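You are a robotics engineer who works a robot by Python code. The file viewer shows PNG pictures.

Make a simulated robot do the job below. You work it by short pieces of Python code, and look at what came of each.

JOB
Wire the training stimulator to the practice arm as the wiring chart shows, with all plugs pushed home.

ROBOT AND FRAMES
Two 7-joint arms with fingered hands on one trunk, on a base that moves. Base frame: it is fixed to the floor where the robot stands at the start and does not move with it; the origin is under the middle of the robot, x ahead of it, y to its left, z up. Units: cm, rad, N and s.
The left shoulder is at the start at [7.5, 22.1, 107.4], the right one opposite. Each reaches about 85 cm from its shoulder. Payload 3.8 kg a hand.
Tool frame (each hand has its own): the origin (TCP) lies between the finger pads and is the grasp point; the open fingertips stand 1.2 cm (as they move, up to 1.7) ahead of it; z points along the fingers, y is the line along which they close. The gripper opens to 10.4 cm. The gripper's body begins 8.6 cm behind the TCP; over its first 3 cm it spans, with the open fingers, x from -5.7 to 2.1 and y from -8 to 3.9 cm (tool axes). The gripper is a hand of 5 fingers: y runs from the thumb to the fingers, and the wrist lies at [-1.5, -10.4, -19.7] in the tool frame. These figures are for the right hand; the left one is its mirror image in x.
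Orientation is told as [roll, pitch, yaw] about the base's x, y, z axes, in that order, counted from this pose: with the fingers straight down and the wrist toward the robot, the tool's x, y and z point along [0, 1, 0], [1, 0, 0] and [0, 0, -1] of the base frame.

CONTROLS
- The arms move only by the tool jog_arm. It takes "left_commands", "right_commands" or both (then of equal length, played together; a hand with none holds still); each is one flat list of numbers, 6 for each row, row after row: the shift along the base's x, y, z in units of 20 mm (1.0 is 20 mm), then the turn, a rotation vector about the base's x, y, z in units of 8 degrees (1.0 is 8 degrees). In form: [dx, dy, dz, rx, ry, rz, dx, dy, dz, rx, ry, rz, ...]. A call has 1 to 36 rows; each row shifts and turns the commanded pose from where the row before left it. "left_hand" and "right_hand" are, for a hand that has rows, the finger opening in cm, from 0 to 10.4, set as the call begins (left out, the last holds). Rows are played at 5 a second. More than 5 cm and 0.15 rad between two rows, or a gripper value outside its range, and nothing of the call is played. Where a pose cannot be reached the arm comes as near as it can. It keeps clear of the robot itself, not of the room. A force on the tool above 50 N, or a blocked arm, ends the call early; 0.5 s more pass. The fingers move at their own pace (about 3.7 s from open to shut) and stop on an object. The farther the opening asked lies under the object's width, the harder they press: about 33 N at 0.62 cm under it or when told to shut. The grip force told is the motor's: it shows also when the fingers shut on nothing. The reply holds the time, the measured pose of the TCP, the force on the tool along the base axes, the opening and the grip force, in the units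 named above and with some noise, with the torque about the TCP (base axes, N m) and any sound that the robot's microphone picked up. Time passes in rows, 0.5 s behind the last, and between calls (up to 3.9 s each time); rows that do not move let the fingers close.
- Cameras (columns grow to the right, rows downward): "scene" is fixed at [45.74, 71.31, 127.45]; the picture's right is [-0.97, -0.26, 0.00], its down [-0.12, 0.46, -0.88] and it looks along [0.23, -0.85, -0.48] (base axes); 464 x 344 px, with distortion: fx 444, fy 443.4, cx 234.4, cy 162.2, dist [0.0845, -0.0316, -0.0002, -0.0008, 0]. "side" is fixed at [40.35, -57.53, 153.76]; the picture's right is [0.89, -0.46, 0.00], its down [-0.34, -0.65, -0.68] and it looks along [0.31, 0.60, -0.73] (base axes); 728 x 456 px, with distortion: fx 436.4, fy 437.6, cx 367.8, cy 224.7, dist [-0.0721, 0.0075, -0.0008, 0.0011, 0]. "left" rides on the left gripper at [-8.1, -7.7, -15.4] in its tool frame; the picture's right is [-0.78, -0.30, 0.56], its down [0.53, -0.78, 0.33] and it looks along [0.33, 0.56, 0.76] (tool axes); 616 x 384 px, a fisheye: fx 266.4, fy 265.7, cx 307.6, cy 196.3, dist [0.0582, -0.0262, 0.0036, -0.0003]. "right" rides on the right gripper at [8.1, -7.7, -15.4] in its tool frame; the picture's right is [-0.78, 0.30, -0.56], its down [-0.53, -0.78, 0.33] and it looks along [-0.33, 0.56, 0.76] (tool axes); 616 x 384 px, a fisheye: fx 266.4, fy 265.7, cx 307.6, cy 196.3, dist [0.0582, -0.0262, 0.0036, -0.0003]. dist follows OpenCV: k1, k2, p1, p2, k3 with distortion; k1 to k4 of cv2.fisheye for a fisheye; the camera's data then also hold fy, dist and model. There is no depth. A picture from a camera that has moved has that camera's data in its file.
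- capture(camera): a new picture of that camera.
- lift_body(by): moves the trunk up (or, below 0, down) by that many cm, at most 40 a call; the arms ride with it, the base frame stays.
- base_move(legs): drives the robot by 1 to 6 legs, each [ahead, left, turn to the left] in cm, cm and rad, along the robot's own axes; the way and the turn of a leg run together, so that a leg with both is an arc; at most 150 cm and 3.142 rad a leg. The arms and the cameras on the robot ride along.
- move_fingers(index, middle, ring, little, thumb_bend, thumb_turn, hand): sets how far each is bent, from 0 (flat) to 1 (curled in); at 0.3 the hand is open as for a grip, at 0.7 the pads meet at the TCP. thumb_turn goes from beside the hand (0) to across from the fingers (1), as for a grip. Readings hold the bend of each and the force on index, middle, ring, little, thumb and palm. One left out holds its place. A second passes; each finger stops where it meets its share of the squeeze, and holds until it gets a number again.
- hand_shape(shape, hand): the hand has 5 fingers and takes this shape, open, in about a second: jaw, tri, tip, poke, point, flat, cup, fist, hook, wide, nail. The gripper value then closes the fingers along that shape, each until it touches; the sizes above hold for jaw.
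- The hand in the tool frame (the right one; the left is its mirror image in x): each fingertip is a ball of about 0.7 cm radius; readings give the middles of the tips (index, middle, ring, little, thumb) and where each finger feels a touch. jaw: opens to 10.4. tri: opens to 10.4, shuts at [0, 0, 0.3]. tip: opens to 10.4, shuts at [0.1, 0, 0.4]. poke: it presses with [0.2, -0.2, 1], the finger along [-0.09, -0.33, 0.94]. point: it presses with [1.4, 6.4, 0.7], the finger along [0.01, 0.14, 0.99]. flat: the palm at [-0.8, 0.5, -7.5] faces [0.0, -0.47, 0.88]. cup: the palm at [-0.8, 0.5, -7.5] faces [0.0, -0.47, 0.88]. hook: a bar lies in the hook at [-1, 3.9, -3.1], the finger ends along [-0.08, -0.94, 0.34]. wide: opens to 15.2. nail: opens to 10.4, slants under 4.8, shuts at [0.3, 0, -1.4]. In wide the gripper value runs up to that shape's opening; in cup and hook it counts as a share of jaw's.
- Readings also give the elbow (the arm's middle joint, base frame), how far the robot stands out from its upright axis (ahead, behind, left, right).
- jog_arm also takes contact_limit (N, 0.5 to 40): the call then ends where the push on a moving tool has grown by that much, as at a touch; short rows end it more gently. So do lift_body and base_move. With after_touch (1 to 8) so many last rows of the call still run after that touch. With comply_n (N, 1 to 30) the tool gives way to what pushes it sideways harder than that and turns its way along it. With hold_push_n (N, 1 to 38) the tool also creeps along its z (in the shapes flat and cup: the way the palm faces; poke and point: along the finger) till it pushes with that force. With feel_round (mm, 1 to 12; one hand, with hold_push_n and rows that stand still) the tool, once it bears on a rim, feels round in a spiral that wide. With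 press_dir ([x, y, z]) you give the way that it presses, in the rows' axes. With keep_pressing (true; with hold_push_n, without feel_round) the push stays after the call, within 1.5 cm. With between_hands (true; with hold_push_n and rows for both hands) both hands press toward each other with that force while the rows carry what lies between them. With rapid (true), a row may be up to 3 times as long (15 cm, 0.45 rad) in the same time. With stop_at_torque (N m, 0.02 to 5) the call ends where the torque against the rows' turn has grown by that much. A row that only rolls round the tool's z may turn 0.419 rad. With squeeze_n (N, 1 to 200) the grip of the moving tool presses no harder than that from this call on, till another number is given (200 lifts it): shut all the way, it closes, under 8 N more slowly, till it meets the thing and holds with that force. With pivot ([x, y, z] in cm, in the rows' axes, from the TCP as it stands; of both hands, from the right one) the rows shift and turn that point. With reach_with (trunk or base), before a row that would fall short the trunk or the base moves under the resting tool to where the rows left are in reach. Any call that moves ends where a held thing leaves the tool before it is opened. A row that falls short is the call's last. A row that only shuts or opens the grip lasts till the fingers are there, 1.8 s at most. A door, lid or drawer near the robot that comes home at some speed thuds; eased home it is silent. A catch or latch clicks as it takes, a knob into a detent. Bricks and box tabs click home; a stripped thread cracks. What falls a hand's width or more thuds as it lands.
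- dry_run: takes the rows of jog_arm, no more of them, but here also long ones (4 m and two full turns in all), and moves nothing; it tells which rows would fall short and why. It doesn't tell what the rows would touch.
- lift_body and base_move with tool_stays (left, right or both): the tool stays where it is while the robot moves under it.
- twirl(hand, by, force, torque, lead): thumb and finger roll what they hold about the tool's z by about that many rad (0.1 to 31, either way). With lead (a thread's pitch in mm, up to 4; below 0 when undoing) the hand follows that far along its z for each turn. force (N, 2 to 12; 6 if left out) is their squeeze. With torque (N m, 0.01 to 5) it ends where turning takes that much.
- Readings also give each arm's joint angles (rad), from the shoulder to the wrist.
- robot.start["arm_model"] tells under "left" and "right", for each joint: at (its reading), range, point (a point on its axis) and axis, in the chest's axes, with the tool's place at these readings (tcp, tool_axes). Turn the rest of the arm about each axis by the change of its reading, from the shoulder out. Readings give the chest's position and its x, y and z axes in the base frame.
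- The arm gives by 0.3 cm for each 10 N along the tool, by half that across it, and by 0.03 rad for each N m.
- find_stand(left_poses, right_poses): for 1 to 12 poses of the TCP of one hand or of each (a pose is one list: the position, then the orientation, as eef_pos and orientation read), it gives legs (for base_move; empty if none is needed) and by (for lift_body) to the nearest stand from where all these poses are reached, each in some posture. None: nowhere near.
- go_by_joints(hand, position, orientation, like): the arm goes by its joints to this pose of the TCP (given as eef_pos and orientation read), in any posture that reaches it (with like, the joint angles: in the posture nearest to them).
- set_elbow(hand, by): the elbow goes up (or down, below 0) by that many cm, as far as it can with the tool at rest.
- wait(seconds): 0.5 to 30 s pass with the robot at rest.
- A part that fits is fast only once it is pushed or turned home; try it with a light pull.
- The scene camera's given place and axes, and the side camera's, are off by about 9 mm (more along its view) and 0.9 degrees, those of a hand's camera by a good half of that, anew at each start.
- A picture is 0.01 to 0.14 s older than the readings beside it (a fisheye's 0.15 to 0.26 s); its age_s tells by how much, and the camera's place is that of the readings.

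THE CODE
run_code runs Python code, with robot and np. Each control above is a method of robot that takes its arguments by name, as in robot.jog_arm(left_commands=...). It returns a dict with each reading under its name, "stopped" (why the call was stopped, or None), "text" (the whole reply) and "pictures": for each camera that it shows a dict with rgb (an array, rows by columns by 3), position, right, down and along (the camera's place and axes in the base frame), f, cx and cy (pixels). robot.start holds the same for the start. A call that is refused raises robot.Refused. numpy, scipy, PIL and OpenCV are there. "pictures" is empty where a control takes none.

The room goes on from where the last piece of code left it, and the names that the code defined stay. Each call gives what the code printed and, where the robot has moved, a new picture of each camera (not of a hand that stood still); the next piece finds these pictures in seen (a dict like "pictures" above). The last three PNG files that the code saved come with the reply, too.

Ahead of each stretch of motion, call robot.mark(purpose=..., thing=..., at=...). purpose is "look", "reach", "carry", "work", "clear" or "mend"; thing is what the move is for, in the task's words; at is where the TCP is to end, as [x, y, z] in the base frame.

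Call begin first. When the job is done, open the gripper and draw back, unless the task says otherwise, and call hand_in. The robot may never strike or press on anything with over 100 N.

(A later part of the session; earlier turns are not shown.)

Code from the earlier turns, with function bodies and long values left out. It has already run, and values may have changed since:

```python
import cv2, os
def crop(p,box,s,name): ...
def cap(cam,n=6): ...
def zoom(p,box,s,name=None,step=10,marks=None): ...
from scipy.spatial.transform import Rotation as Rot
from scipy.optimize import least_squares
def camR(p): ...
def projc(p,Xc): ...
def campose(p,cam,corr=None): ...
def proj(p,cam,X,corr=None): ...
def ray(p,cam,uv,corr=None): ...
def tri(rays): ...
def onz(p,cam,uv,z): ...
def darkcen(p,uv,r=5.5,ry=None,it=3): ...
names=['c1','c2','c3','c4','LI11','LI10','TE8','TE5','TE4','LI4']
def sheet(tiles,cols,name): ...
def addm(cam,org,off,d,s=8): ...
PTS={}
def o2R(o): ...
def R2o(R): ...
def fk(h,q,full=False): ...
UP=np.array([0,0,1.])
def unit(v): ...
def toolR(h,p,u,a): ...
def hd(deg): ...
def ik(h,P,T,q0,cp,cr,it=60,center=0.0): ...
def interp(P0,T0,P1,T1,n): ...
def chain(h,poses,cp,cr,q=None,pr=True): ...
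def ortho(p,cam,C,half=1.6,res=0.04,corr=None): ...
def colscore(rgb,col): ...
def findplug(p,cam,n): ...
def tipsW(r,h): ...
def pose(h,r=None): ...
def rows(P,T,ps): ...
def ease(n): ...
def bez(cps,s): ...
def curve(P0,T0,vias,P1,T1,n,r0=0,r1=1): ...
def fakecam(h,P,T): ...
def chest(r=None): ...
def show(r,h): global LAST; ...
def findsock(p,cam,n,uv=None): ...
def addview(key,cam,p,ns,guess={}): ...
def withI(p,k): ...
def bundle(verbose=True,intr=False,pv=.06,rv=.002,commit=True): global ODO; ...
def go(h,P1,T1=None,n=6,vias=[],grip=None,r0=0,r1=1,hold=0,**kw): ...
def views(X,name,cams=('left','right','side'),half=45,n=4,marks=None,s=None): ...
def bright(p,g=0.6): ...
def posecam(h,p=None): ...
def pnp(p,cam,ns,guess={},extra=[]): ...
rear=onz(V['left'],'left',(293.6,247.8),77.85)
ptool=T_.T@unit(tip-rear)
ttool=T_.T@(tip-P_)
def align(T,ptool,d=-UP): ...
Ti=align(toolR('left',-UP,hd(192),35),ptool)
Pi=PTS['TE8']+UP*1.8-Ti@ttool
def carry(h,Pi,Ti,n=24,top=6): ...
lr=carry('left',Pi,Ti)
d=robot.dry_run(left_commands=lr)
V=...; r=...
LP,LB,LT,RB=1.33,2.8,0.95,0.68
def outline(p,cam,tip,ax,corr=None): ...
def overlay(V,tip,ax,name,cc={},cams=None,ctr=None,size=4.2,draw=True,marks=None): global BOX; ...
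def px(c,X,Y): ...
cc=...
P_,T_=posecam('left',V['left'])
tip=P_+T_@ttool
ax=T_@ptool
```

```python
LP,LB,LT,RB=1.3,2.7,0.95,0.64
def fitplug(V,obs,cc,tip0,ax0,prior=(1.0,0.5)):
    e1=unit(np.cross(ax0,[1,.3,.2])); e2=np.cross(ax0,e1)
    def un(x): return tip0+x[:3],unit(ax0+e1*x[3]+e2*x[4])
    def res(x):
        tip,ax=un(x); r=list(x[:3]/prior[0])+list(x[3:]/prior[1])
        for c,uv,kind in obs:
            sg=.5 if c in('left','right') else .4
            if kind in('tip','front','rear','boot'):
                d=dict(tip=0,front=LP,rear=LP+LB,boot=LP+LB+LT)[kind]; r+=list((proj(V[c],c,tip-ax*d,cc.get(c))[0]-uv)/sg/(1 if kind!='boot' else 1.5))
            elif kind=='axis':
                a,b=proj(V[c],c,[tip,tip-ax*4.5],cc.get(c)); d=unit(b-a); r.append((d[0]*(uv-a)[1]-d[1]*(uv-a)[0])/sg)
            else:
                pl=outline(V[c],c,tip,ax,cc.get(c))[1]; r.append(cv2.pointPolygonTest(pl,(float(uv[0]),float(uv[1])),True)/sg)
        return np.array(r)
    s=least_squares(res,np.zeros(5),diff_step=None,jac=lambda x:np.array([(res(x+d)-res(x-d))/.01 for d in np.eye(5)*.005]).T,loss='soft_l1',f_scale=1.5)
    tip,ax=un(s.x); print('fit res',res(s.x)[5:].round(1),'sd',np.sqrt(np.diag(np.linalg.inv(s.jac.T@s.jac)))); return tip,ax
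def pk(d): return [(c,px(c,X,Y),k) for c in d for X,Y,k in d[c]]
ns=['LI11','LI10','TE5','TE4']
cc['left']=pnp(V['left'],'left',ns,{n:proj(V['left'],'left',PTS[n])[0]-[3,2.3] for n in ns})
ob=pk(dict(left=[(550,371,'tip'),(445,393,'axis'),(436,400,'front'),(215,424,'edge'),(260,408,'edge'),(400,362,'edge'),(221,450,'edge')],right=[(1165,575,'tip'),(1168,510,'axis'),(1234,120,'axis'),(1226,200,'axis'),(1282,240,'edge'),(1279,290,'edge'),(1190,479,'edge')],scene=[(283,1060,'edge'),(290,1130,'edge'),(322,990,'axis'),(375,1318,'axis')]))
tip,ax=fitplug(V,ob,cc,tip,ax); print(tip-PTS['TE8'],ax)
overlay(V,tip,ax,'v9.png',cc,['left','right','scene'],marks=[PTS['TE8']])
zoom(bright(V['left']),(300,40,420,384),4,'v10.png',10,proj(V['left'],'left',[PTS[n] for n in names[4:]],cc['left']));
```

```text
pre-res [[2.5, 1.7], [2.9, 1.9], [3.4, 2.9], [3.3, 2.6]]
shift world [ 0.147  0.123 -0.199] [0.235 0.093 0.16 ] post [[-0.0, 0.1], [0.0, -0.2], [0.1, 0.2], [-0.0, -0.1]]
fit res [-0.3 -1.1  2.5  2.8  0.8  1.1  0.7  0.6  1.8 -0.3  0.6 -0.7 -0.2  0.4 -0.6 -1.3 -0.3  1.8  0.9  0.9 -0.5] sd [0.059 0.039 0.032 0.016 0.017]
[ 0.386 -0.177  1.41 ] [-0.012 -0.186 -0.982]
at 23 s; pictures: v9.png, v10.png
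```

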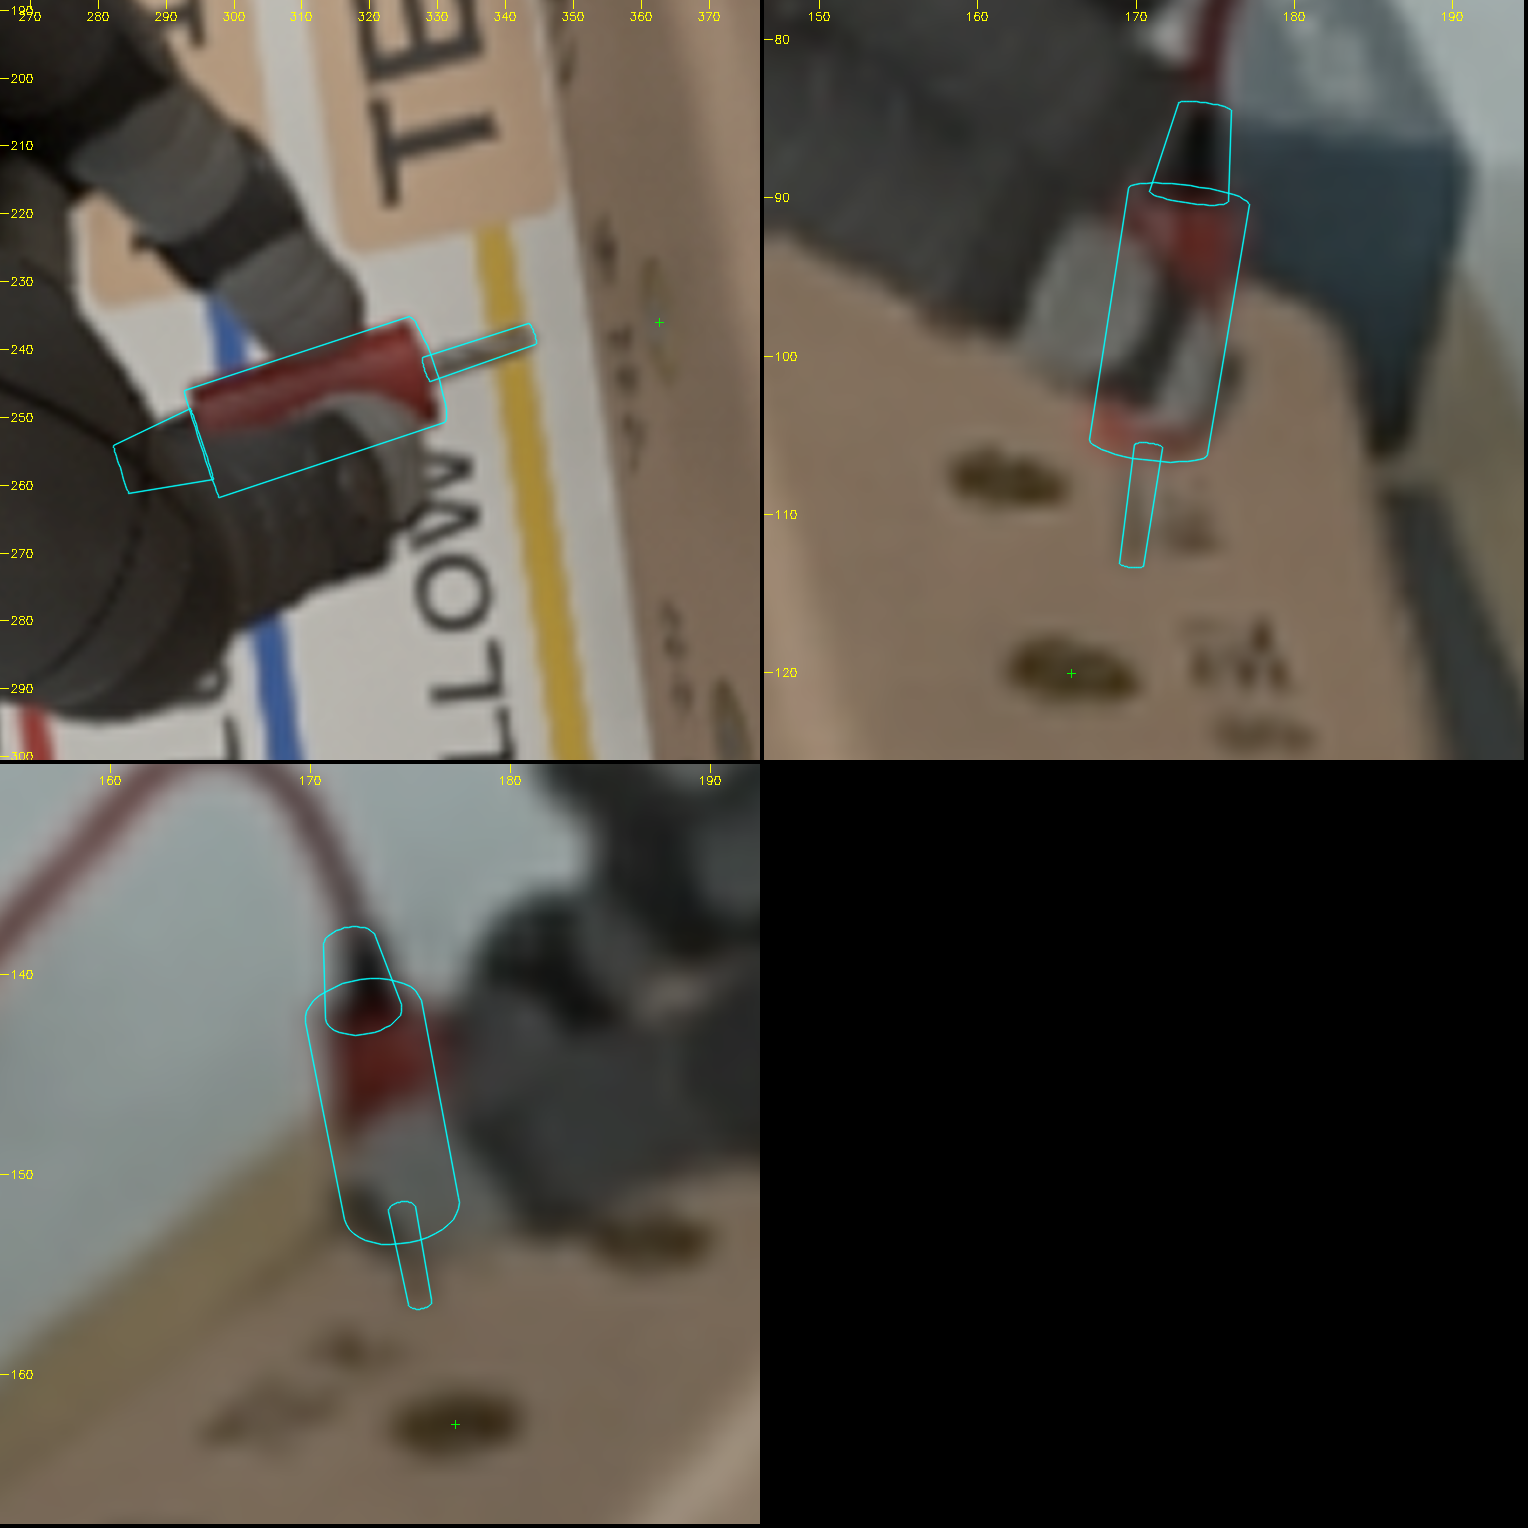

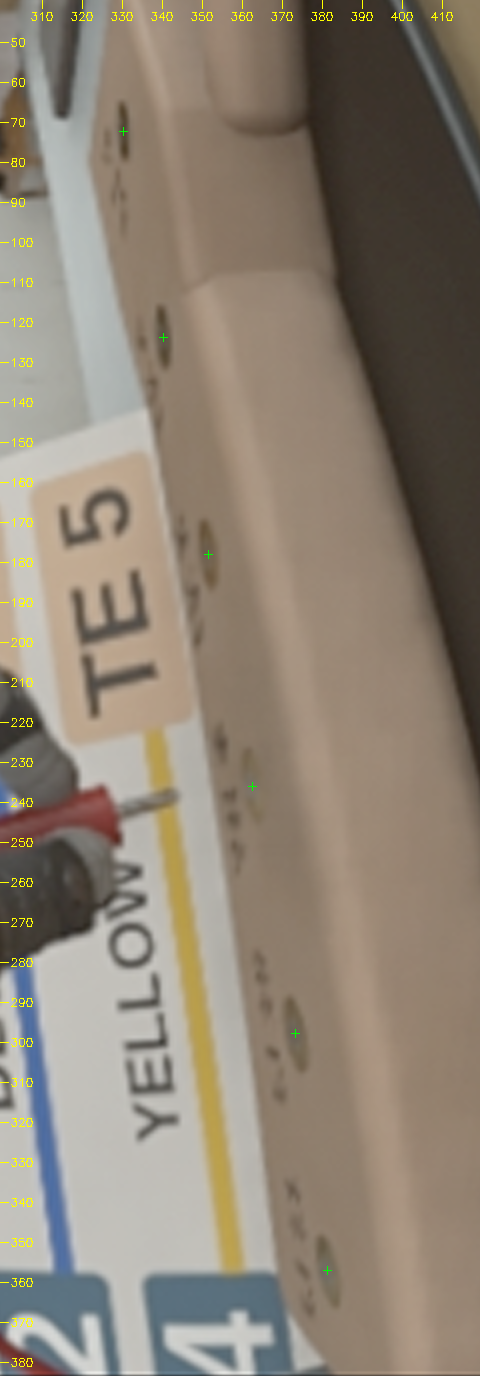

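```python
def movetip(h,tip,ax,goal,n=7,straight=1.0,**kw):
    P0,T0=pose(h); v=np.cross(ax,-UP); R=Rot.from_rotvec(unit(v)*np.arctan2(np.linalg.norm(v),-ax[2])*straight).as_matrix()
    go(h,goal+R@(P0-tip),R@T0,n,**kw)
    P1,T1=pose(h); M=T1@T0.T
    return P1+M@(tip-P0),M@ax
tip,ax=movetip('left',tip,ax,PTS['TE8']+UP*0.4,hold=1)
print(tip-PTS['TE8'],ax)
V={c:cap(c,6) for c in ['left','right','scene']}
cc['left']=pnp(V['left'],'left',ns,{n:proj(V['left'],'left',PTS[n],cc['left'])[0] for n in ns})
cc['right']=pnp(V['right'],'right',['TE5','TE4','LI4','bR'])
overlay(V,tip,ax,'v11.png',cc,['left','right','scene'],marks=[PTS['TE8']])
overlay(V,tip,ax,'v12.png',cc,['left','right','scene'],draw=False)
```

```text
t 24.5 stopped: None
  left_eef_pos [80.17, -10.62, 84.08]
  left_orientation [1.005, 0.023, -1.366]
  left_contact_force [-0.3, 0.1, -0.3]
  left_wrist_torque [0.0, 0.01, -0.02]
  left_opening 0.73
  left_finger_force 9.5
  left_bend [0.68, 1.0, 1.0, 1.0, 0.68, 1.0]
  left_finger forces [8.2, 0.1, 0.1, 0.1, 7.8, 0.1]
  left_touch [[-0.08, 0.59, 0.5], None, None, None, [0.03, -0.61, 0.49]]
  left_joint angles [1.922, 0.398, -2.018, 1.897, 0.244, -0.871, 0.518]
  left_elbow [56.74, 25.65, 109.3]
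  left joints allow a turn about the tool's z of [3.491, -2.793]
  tips [-0.1, 0.85, 0.39] [-0.06, -1.14, 0.27] chest [24.96, -5.11, 108.27]
  err [-0.079  0.092  0.096] [-0.023  0.157 -0.143] pinch [ 80.436 -10.529  83.868]
[-0.086  0.089  0.494] [-0.003 -0.    -1.   ]
pre-res [[3.3, 0.4], [3.2, 0.8], [3.1, 2.6], [2.8, 2.8]]
shift world [ 0.231  0.056 -0.212] [-0.164  0.133  0.37 ] post [[0.1, 0.1], [-0.1, -0.2], [0.0, 0.1], [-0.0, -0.0]]
pre-res [[0.2, 0.3], [0.2, 0.2], [0.2, 0.2], [-0.1, -0.0]]
shift world [ 0.    -0.009  0.038] [-0.051  0.082 -0.086] post [[-0.0, 0.0], [0.0, -0.0], [-0.0, 0.0], [-0.0, -0.0]]
at 25 s; pictures: scene, left, side, v11.png, v12.png
```

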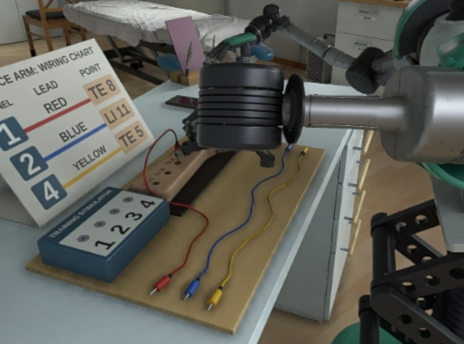

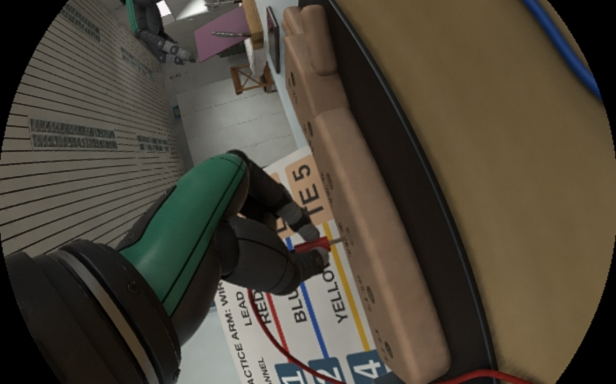

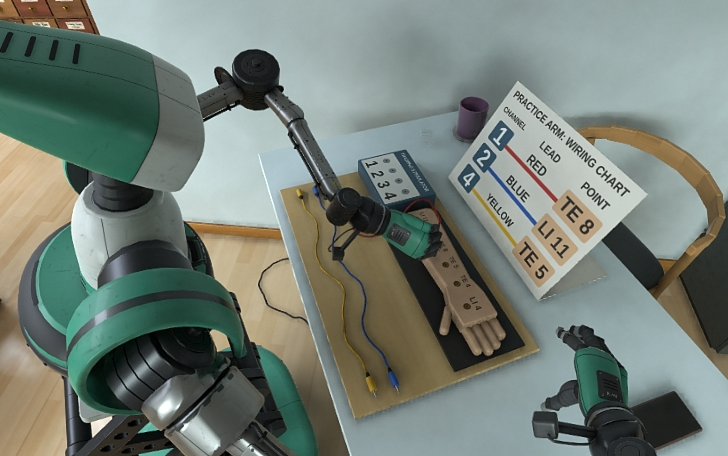

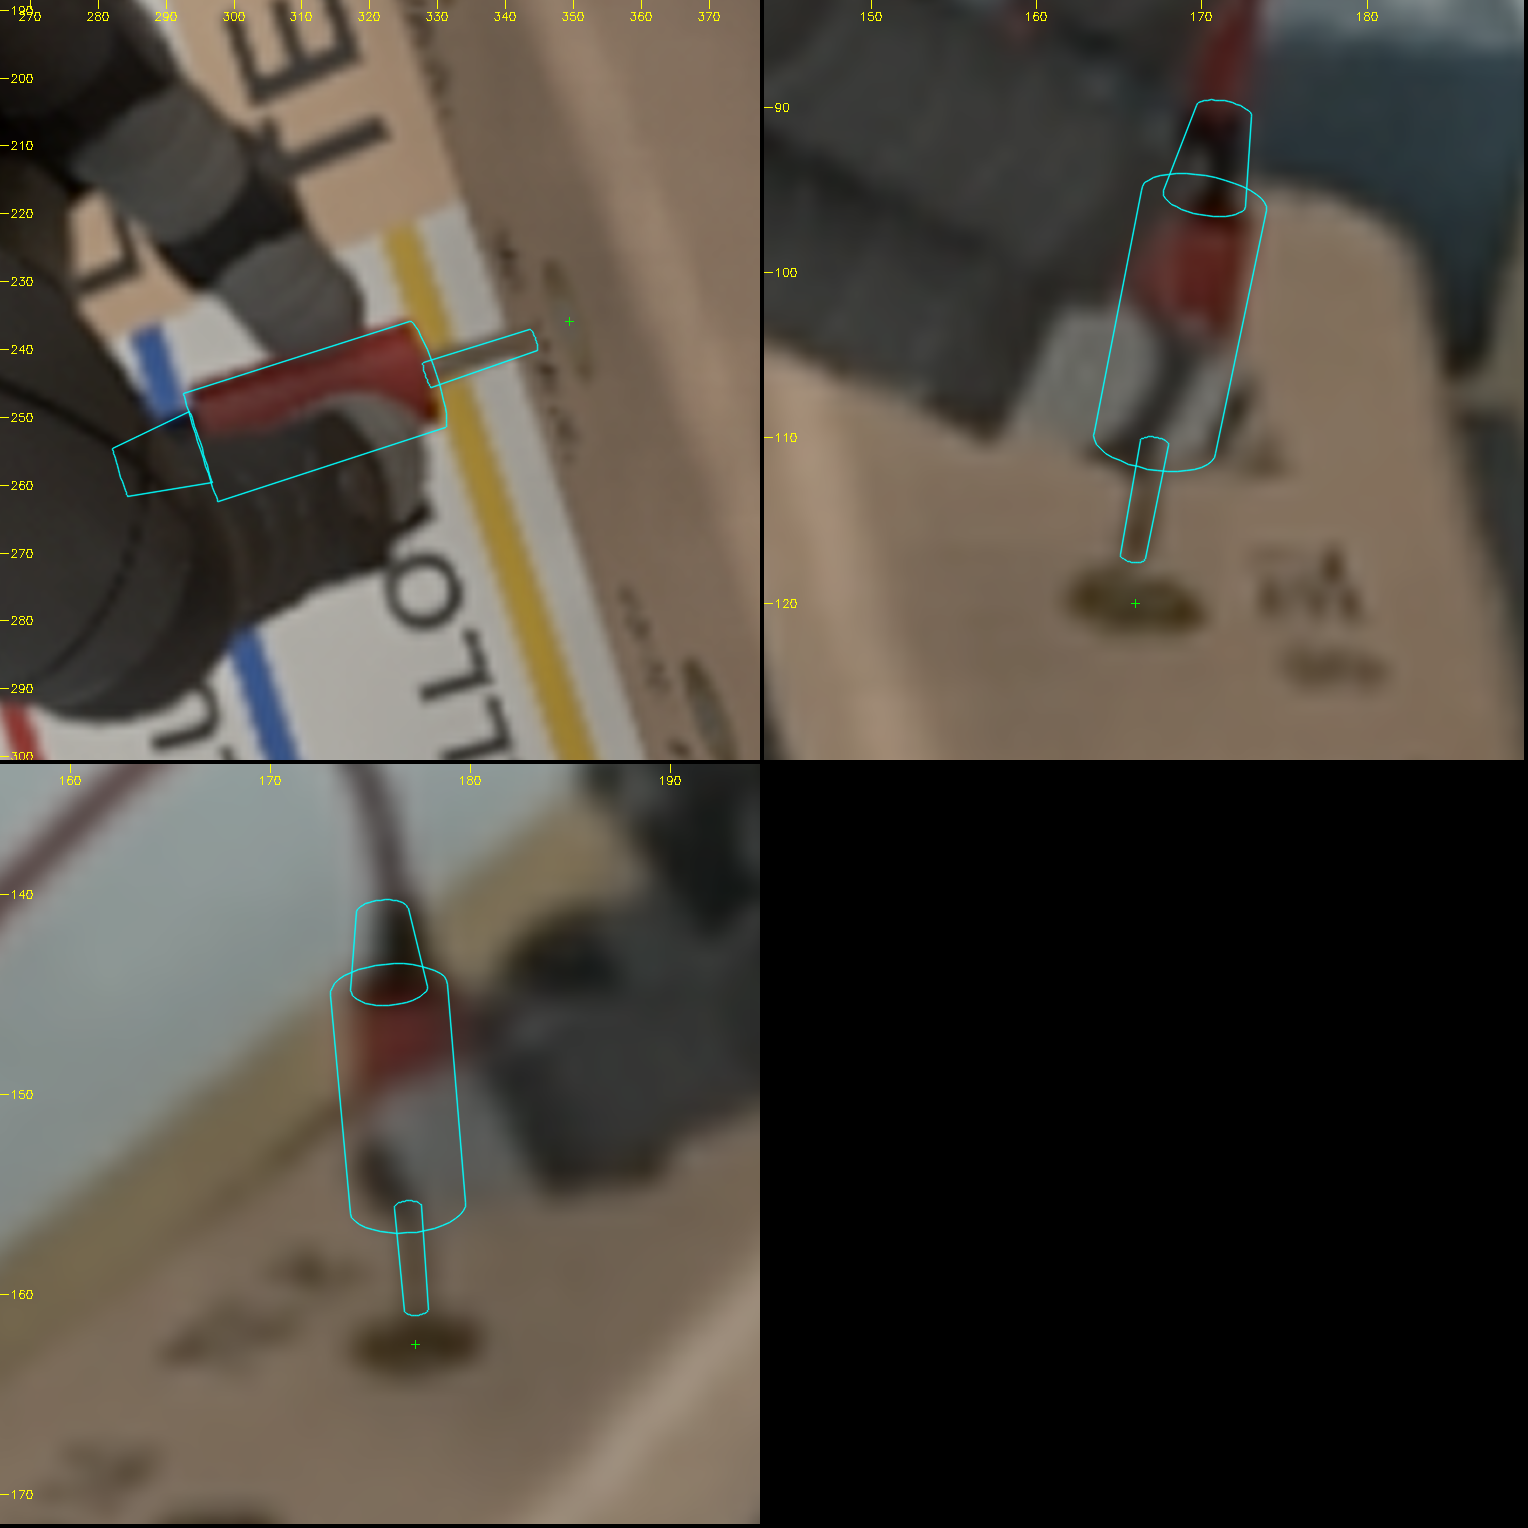

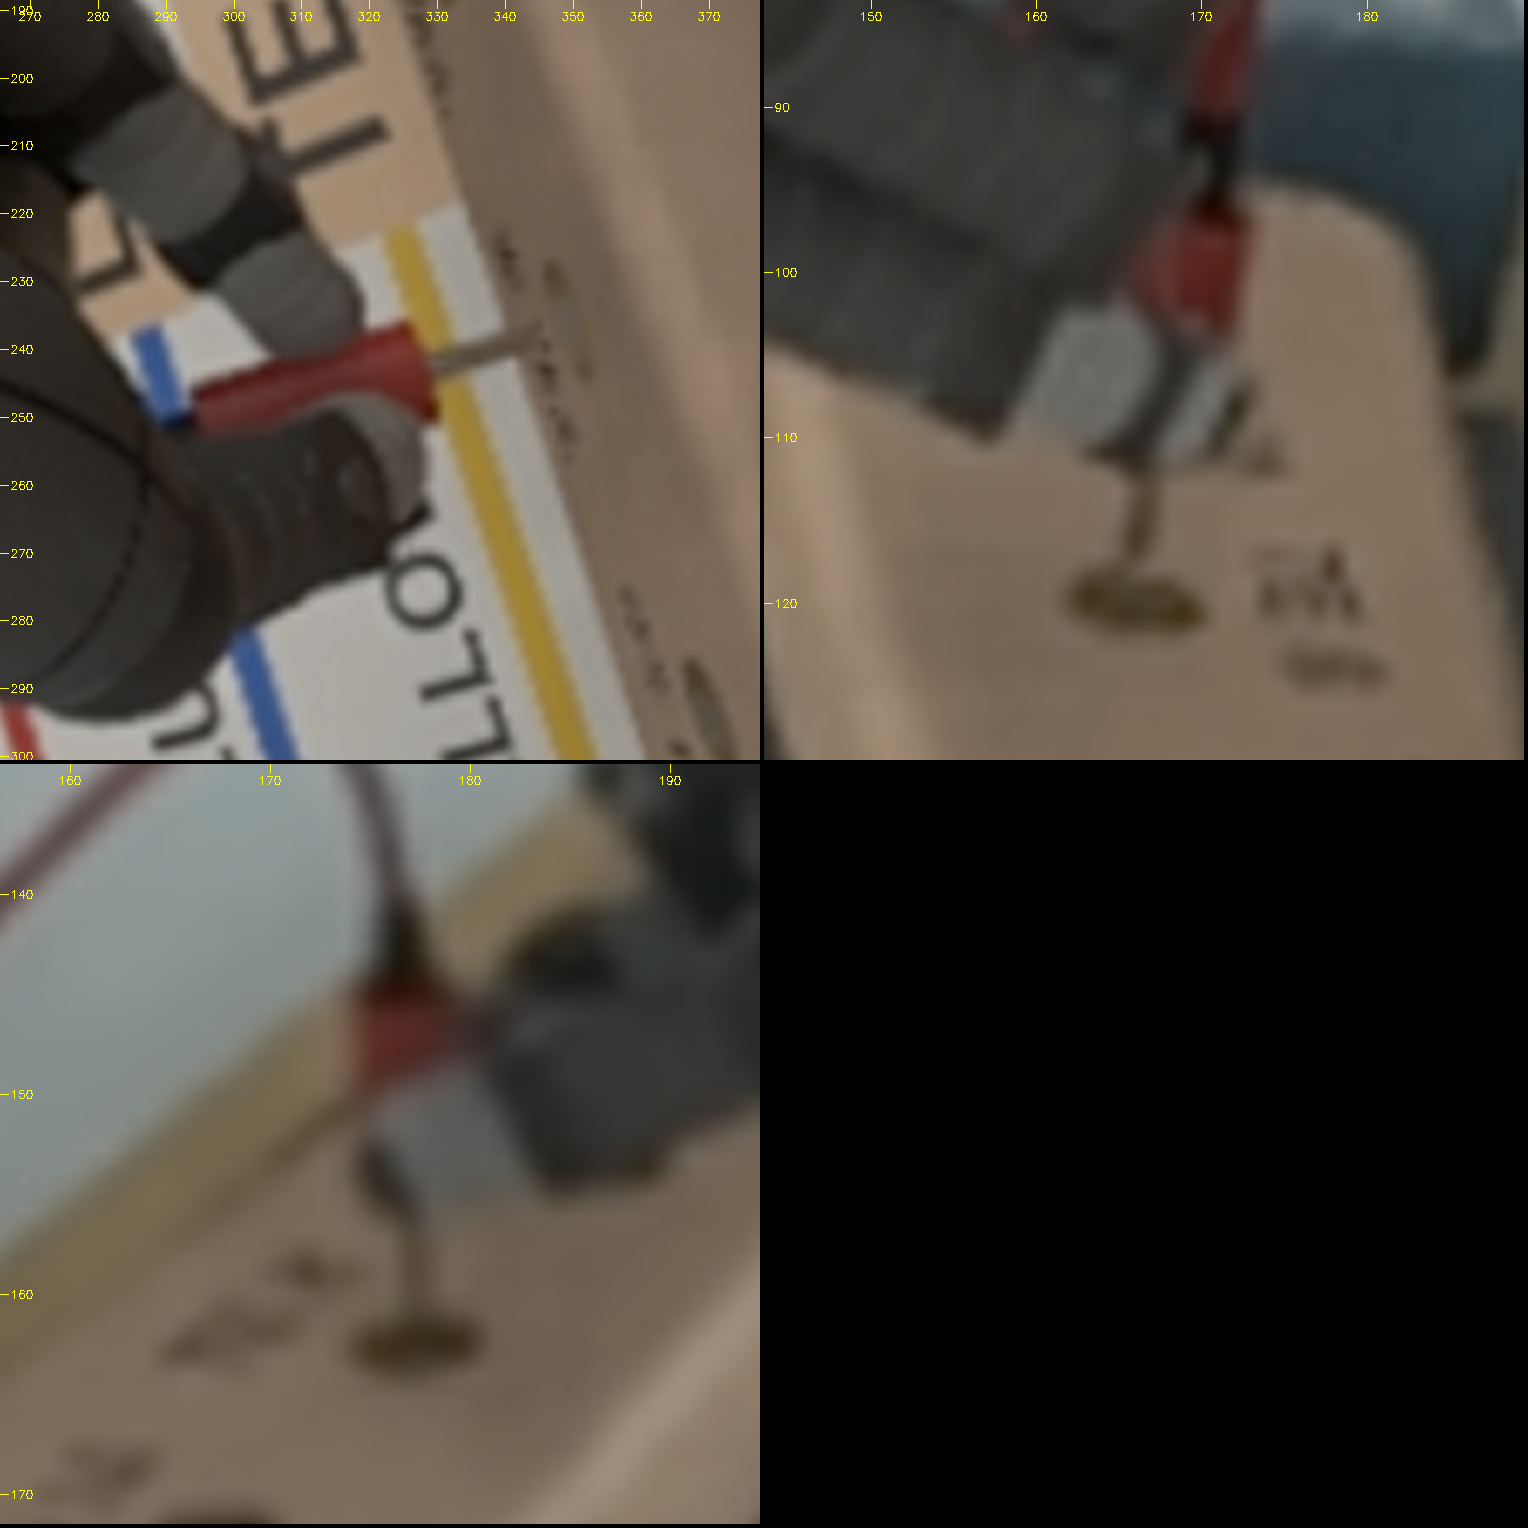

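```python
def steps(h,ds,**kw):
    cm=[]
    for d in ds: cm+=[float(v)/2 for v in d]+[0.,0.,0.]
    P0,_=pose(h); r=robot.jog_arm(**{h+'_commands':cm},**kw); show(r,h); d=pose(h)[0]-P0; print('  moved',d); return d
robot.mark(purpose='work',thing='red lead plug into point TE 8',at=(pose('left')[0]-UP*1.8).tolist())
d=steps('left',[(0.09,-0.05,-0.1)]+[(0,0,-0.17)]*11,contact_limit=5)
tip=tip+d; print(tip-PTS['TE8'])
V={c:cap(c,6) for c in ['left','right','scene']}
overlay(V,tip,ax,'v13.png',cc,['left','right','scene'],marks=[PTS['TE8']])
```

```text
t 27.3 stopped: stopped in row 11 (left hand): the force on the tool changed by as much as was asked; the commanded pose now lies on the row's line, as far along as the tool got
  left_eef_pos [80.25, -10.75, 82.98]
  left_orientation [1.004, 0.02, -1.366]
  left_contact_force [-0.5, 0.3, 2.1]
  left_wrist_torque [-0.03, -0.01, 0.01]
  left_opening 0.5
  left_finger_force 22.7
  left_bend [0.68, 1.0, 1.0, 1.0, 0.68, 1.0]
  left_finger forces [18.6, 0.1, 0.0, 0.0, 18.6, 0.0]
  left_touch [[0.02, 0.61, 0.5], None, None, None, [0.1, -0.41, 0.42]]
  left_joint angles [1.883, 0.391, -2.018, 1.874, 0.206, -0.867, 0.527]
  left_elbow [56.93, 25.32, 108.52]
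  left joints allow a turn about the tool's z of [3.491, -2.967]
  tips [-0.1, 0.85, 0.39] [-0.02, -0.87, 0.22] chest [24.92, -5.09, 108.27]
 * stopped in row 11 (left hand) the force on the tool changed by as much as was asked; the commanded pose now lies on the row's line, as far along as the tool got
  moved [ 0.08 -0.13 -1.1 ]
[-0.006 -0.041 -0.606]
at 27 s; pictures: scene, left, side, v13.png
```

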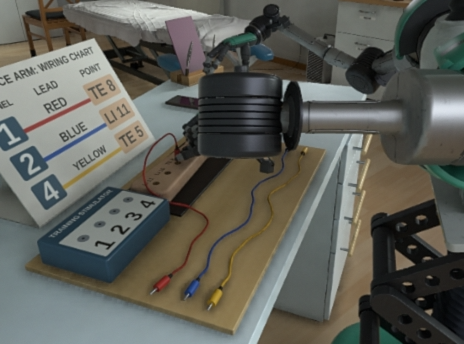

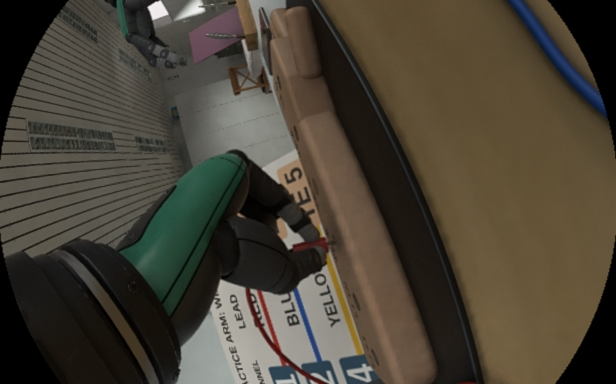

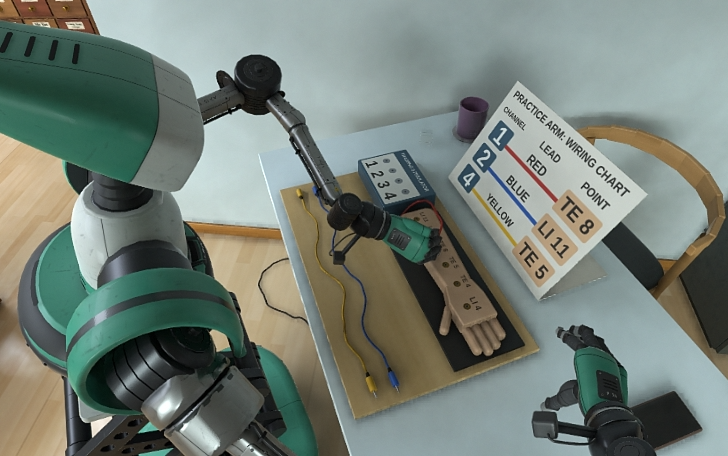

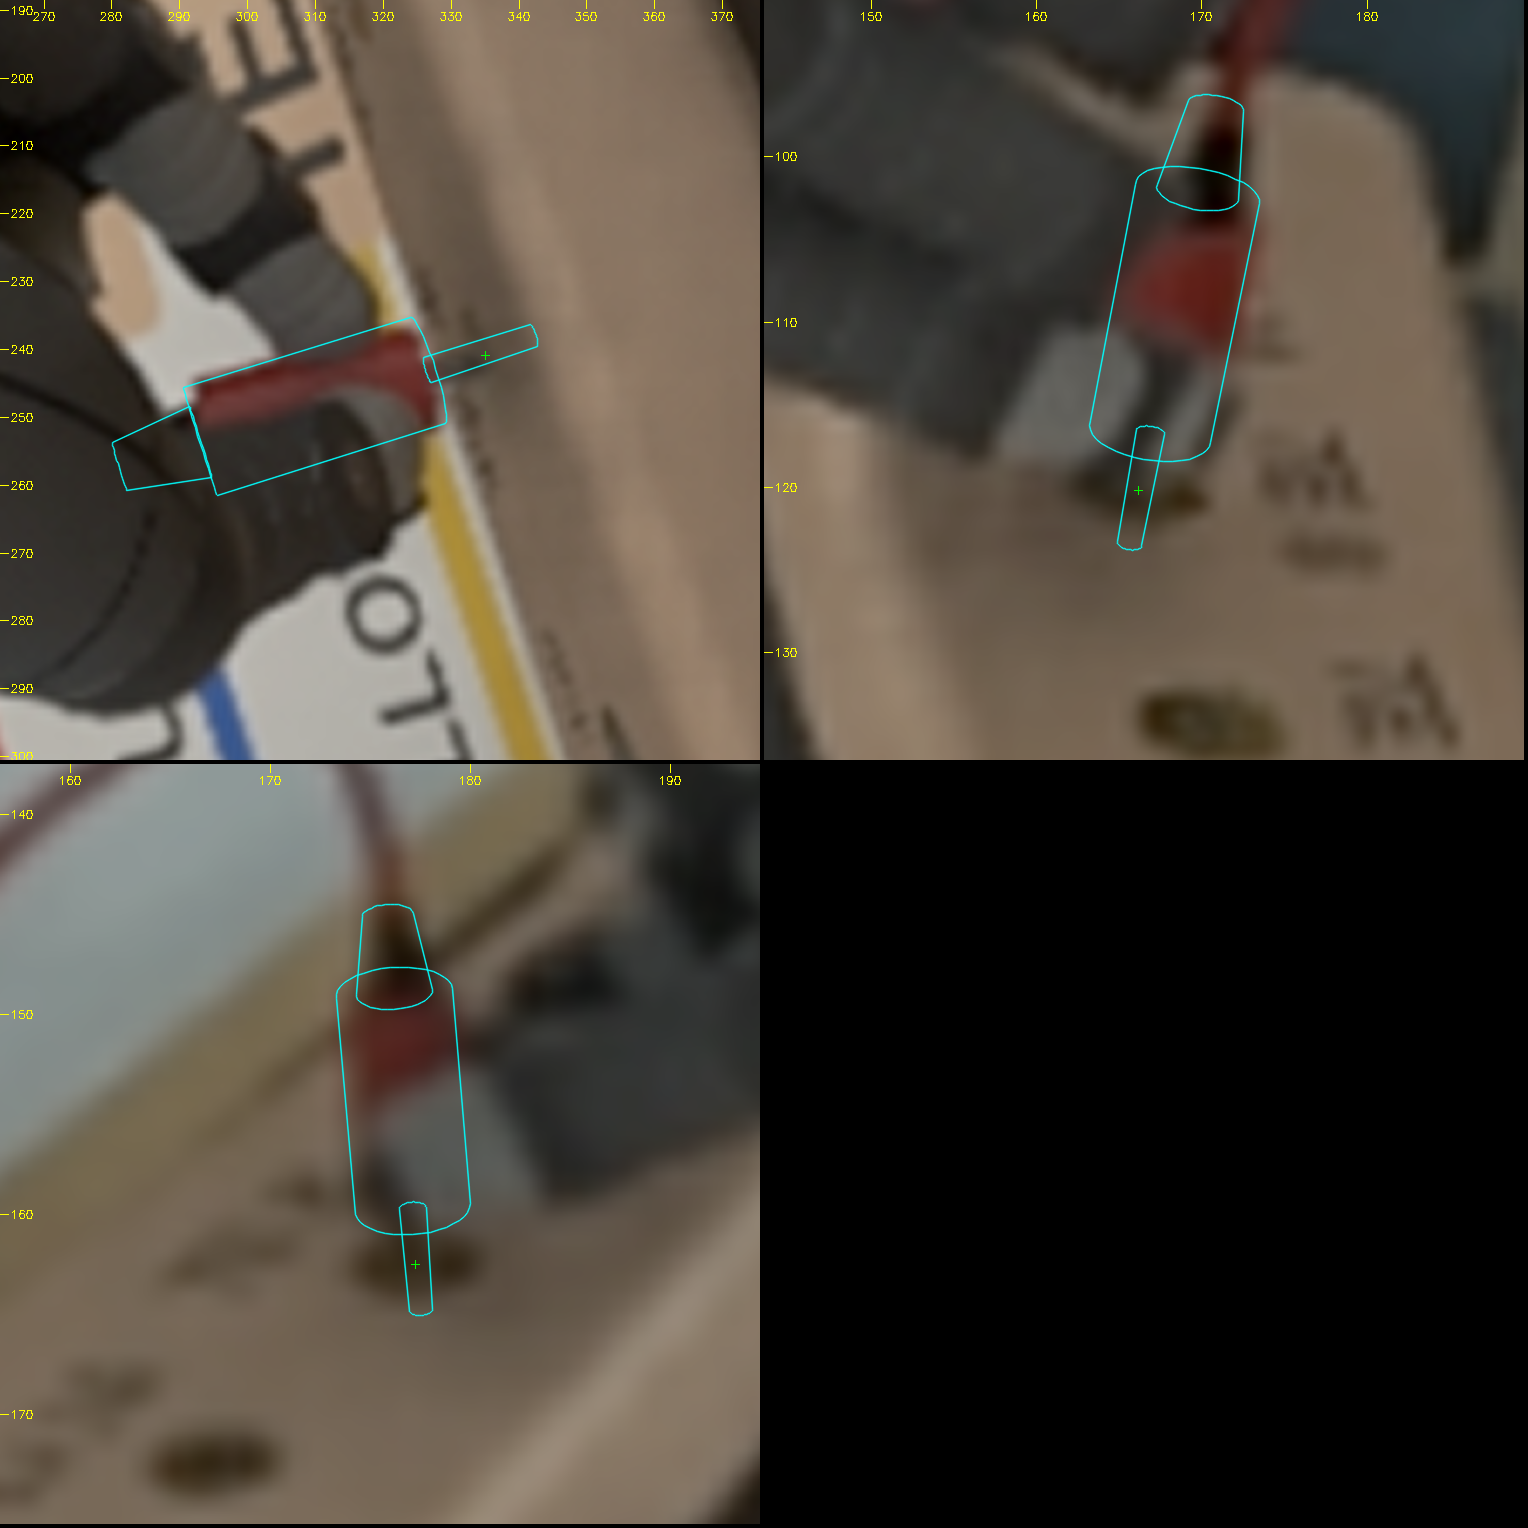

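```python
d=steps('left',[(0,0,-0.13)]*10,contact_limit=16)
tip=tip+d; print(tip-PTS['TE8'])
V={c:cap(c,6) for c in ['left','right','scene']}
overlay(V,PTS['TE8']-UP*LP,-UP,'v14.png',cc,['left','right','scene'],draw=False)
```

```text
t 29.7 stopped: None
  left_eef_pos [80.24, -10.74, 82.44]
  left_orientation [1.017, 0.017, -1.364]
  left_contact_force [-2.4, 1.3, 15.3]
  left_wrist_torque [-0.02, -0.05, 0.02]
  left_opening 0.62
  left_finger_force 21.5
  left_bend [0.7, 1.0, 1.0, 1.0, 0.68, 1.0]
  left_finger forces [18.4, 0.0, 0.1, 0.0, 21.5, 0.0]
  left_touch [[0.01, 0.49, 0.43], None, None, None, [0.24, -0.52, 0.32]]
  left_joint angles [1.859, 0.386, -2.016, 1.864, 0.171, -0.878, 0.534]
  left_elbow [57.23, 25.26, 107.49]
  left joints allow a turn about the tool's z of [3.491, -2.967]
  tips [-0.18, 0.78, 0.33] [0.19, -0.91, 0.23] chest [24.72, -5.06, 108.41]
  moved [-0.01  0.01 -0.54]
[-0.016 -0.031 -1.146]
at 30 s; pictures: scene, left, side, v14.png
```

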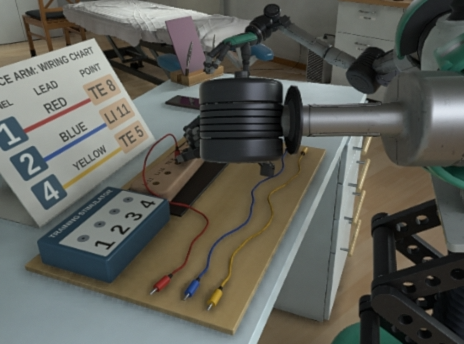

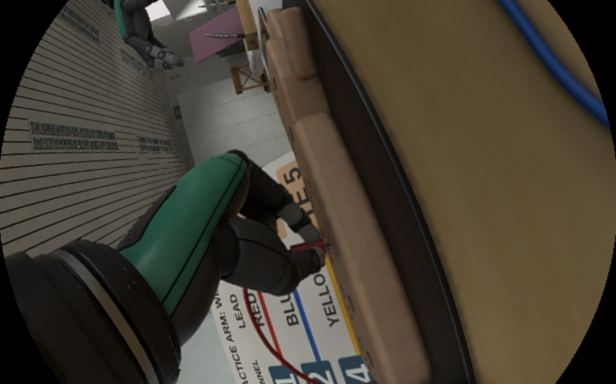

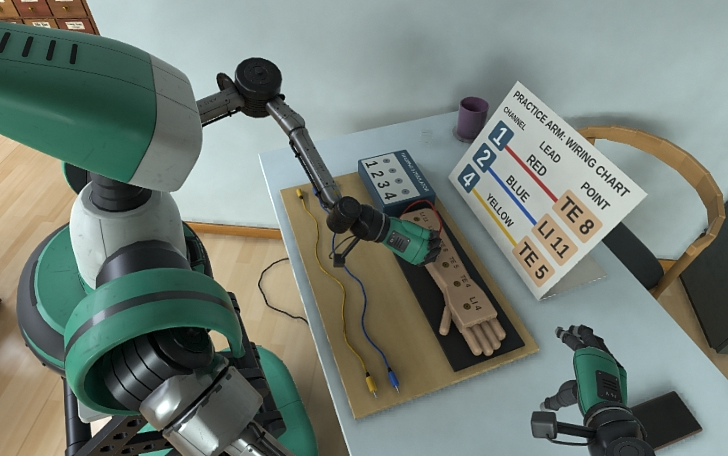

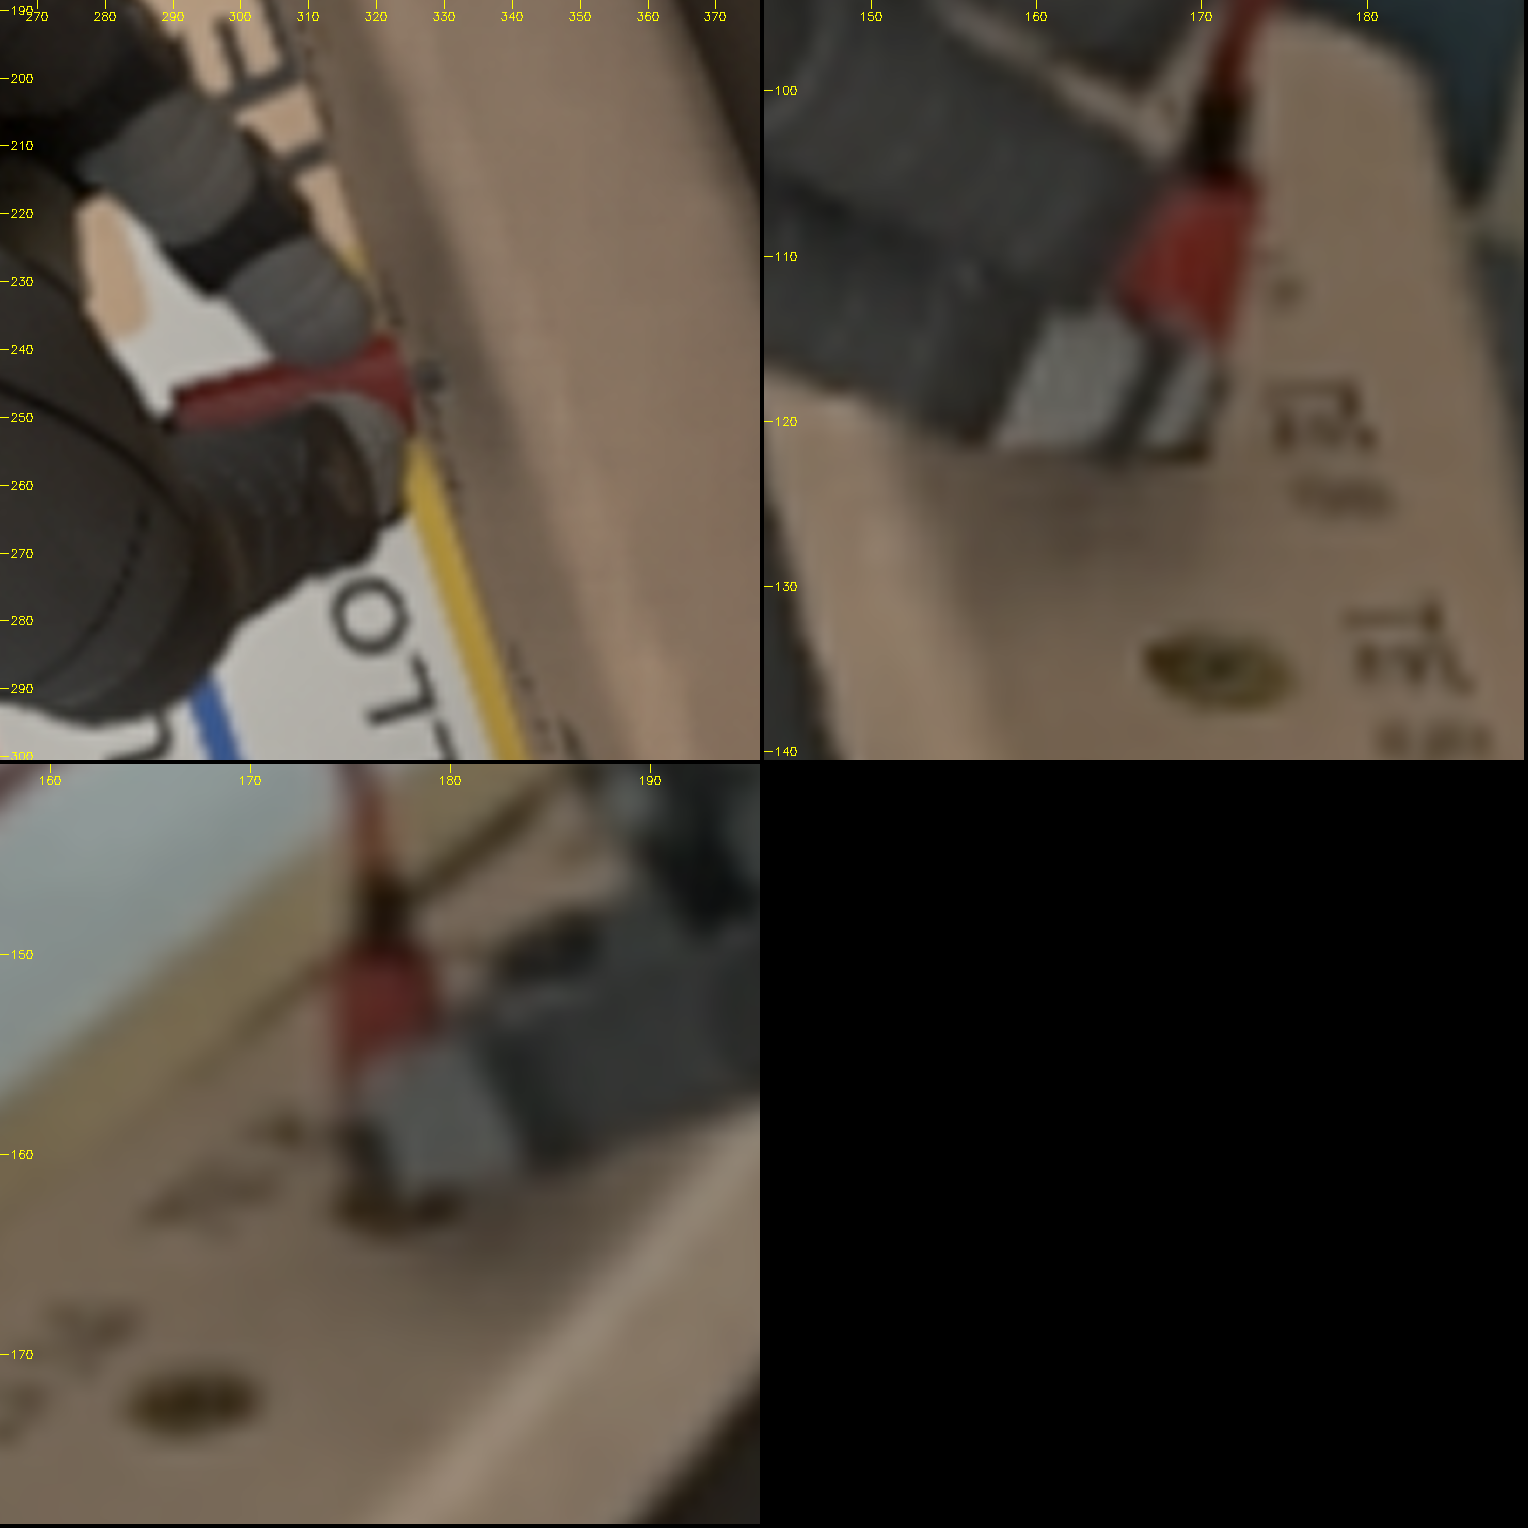

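```python
Vprev=V
d=steps('left',[(0,0,0),(0,0,0)]+[(-0.012,0.006,-0.1)]*6+[(0,0,0)]*2,contact_limit=12,squeeze_n=33)
tip=tip+d; print(tip-PTS['TE8'])
V={c:cap(c,8) for c in ['left','right','scene']}
sheet([zoom(bright(W['left'],.6),(285,215,355,275),11) for W in (Vprev,V)]+[zoom(bright(W['scene'],.7),(162,138,192,168),25) for W in (Vprev,V)],2,'v15.png')
```

```text
t 31.6 stopped: stopped in row 7 (left hand): the force on the tool changed by as much as was asked; the commanded pose now lies on the row's line, as far along as the tool got
  left_eef_pos [79.74, -10.85, 81.9]
  left_orientation [1.016, 0.019, -1.368]
  left_contact_force [-4.9, 0.8, 2.1]
  left_wrist_torque [0.03, 0.03, -0.01]
  left_opening 0.58
  left_finger_force 5.0
  left_bend [0.71, 0.95, 0.97, 0.98, 0.71, 1.0]
  left_finger forces [0.1, 0.1, 0.0, 0.0, 0.1, 0.1]
  left_joint angles [1.847, 0.391, -2.018, 1.878, 0.157, -0.887, 0.538]
  left_elbow [56.92, 25.78, 107.44]
  left joints allow a turn about the tool's z of [3.491, -2.967]
  tips [-0.11, 0.49, 0.21] [-0.14, -0.52, 0.25] chest [24.91, -5.08, 108.27]
 * stopped in row 7 (left hand) the force on the tool changed by as much as was asked; the commanded pose now lies on the row's line, as far along as the tool got
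  moved [-0.5  -0.11 -0.54]
[-0.516 -0.141 -1.686]
at 32 s; pictures: scene, left, side, v15.png
```

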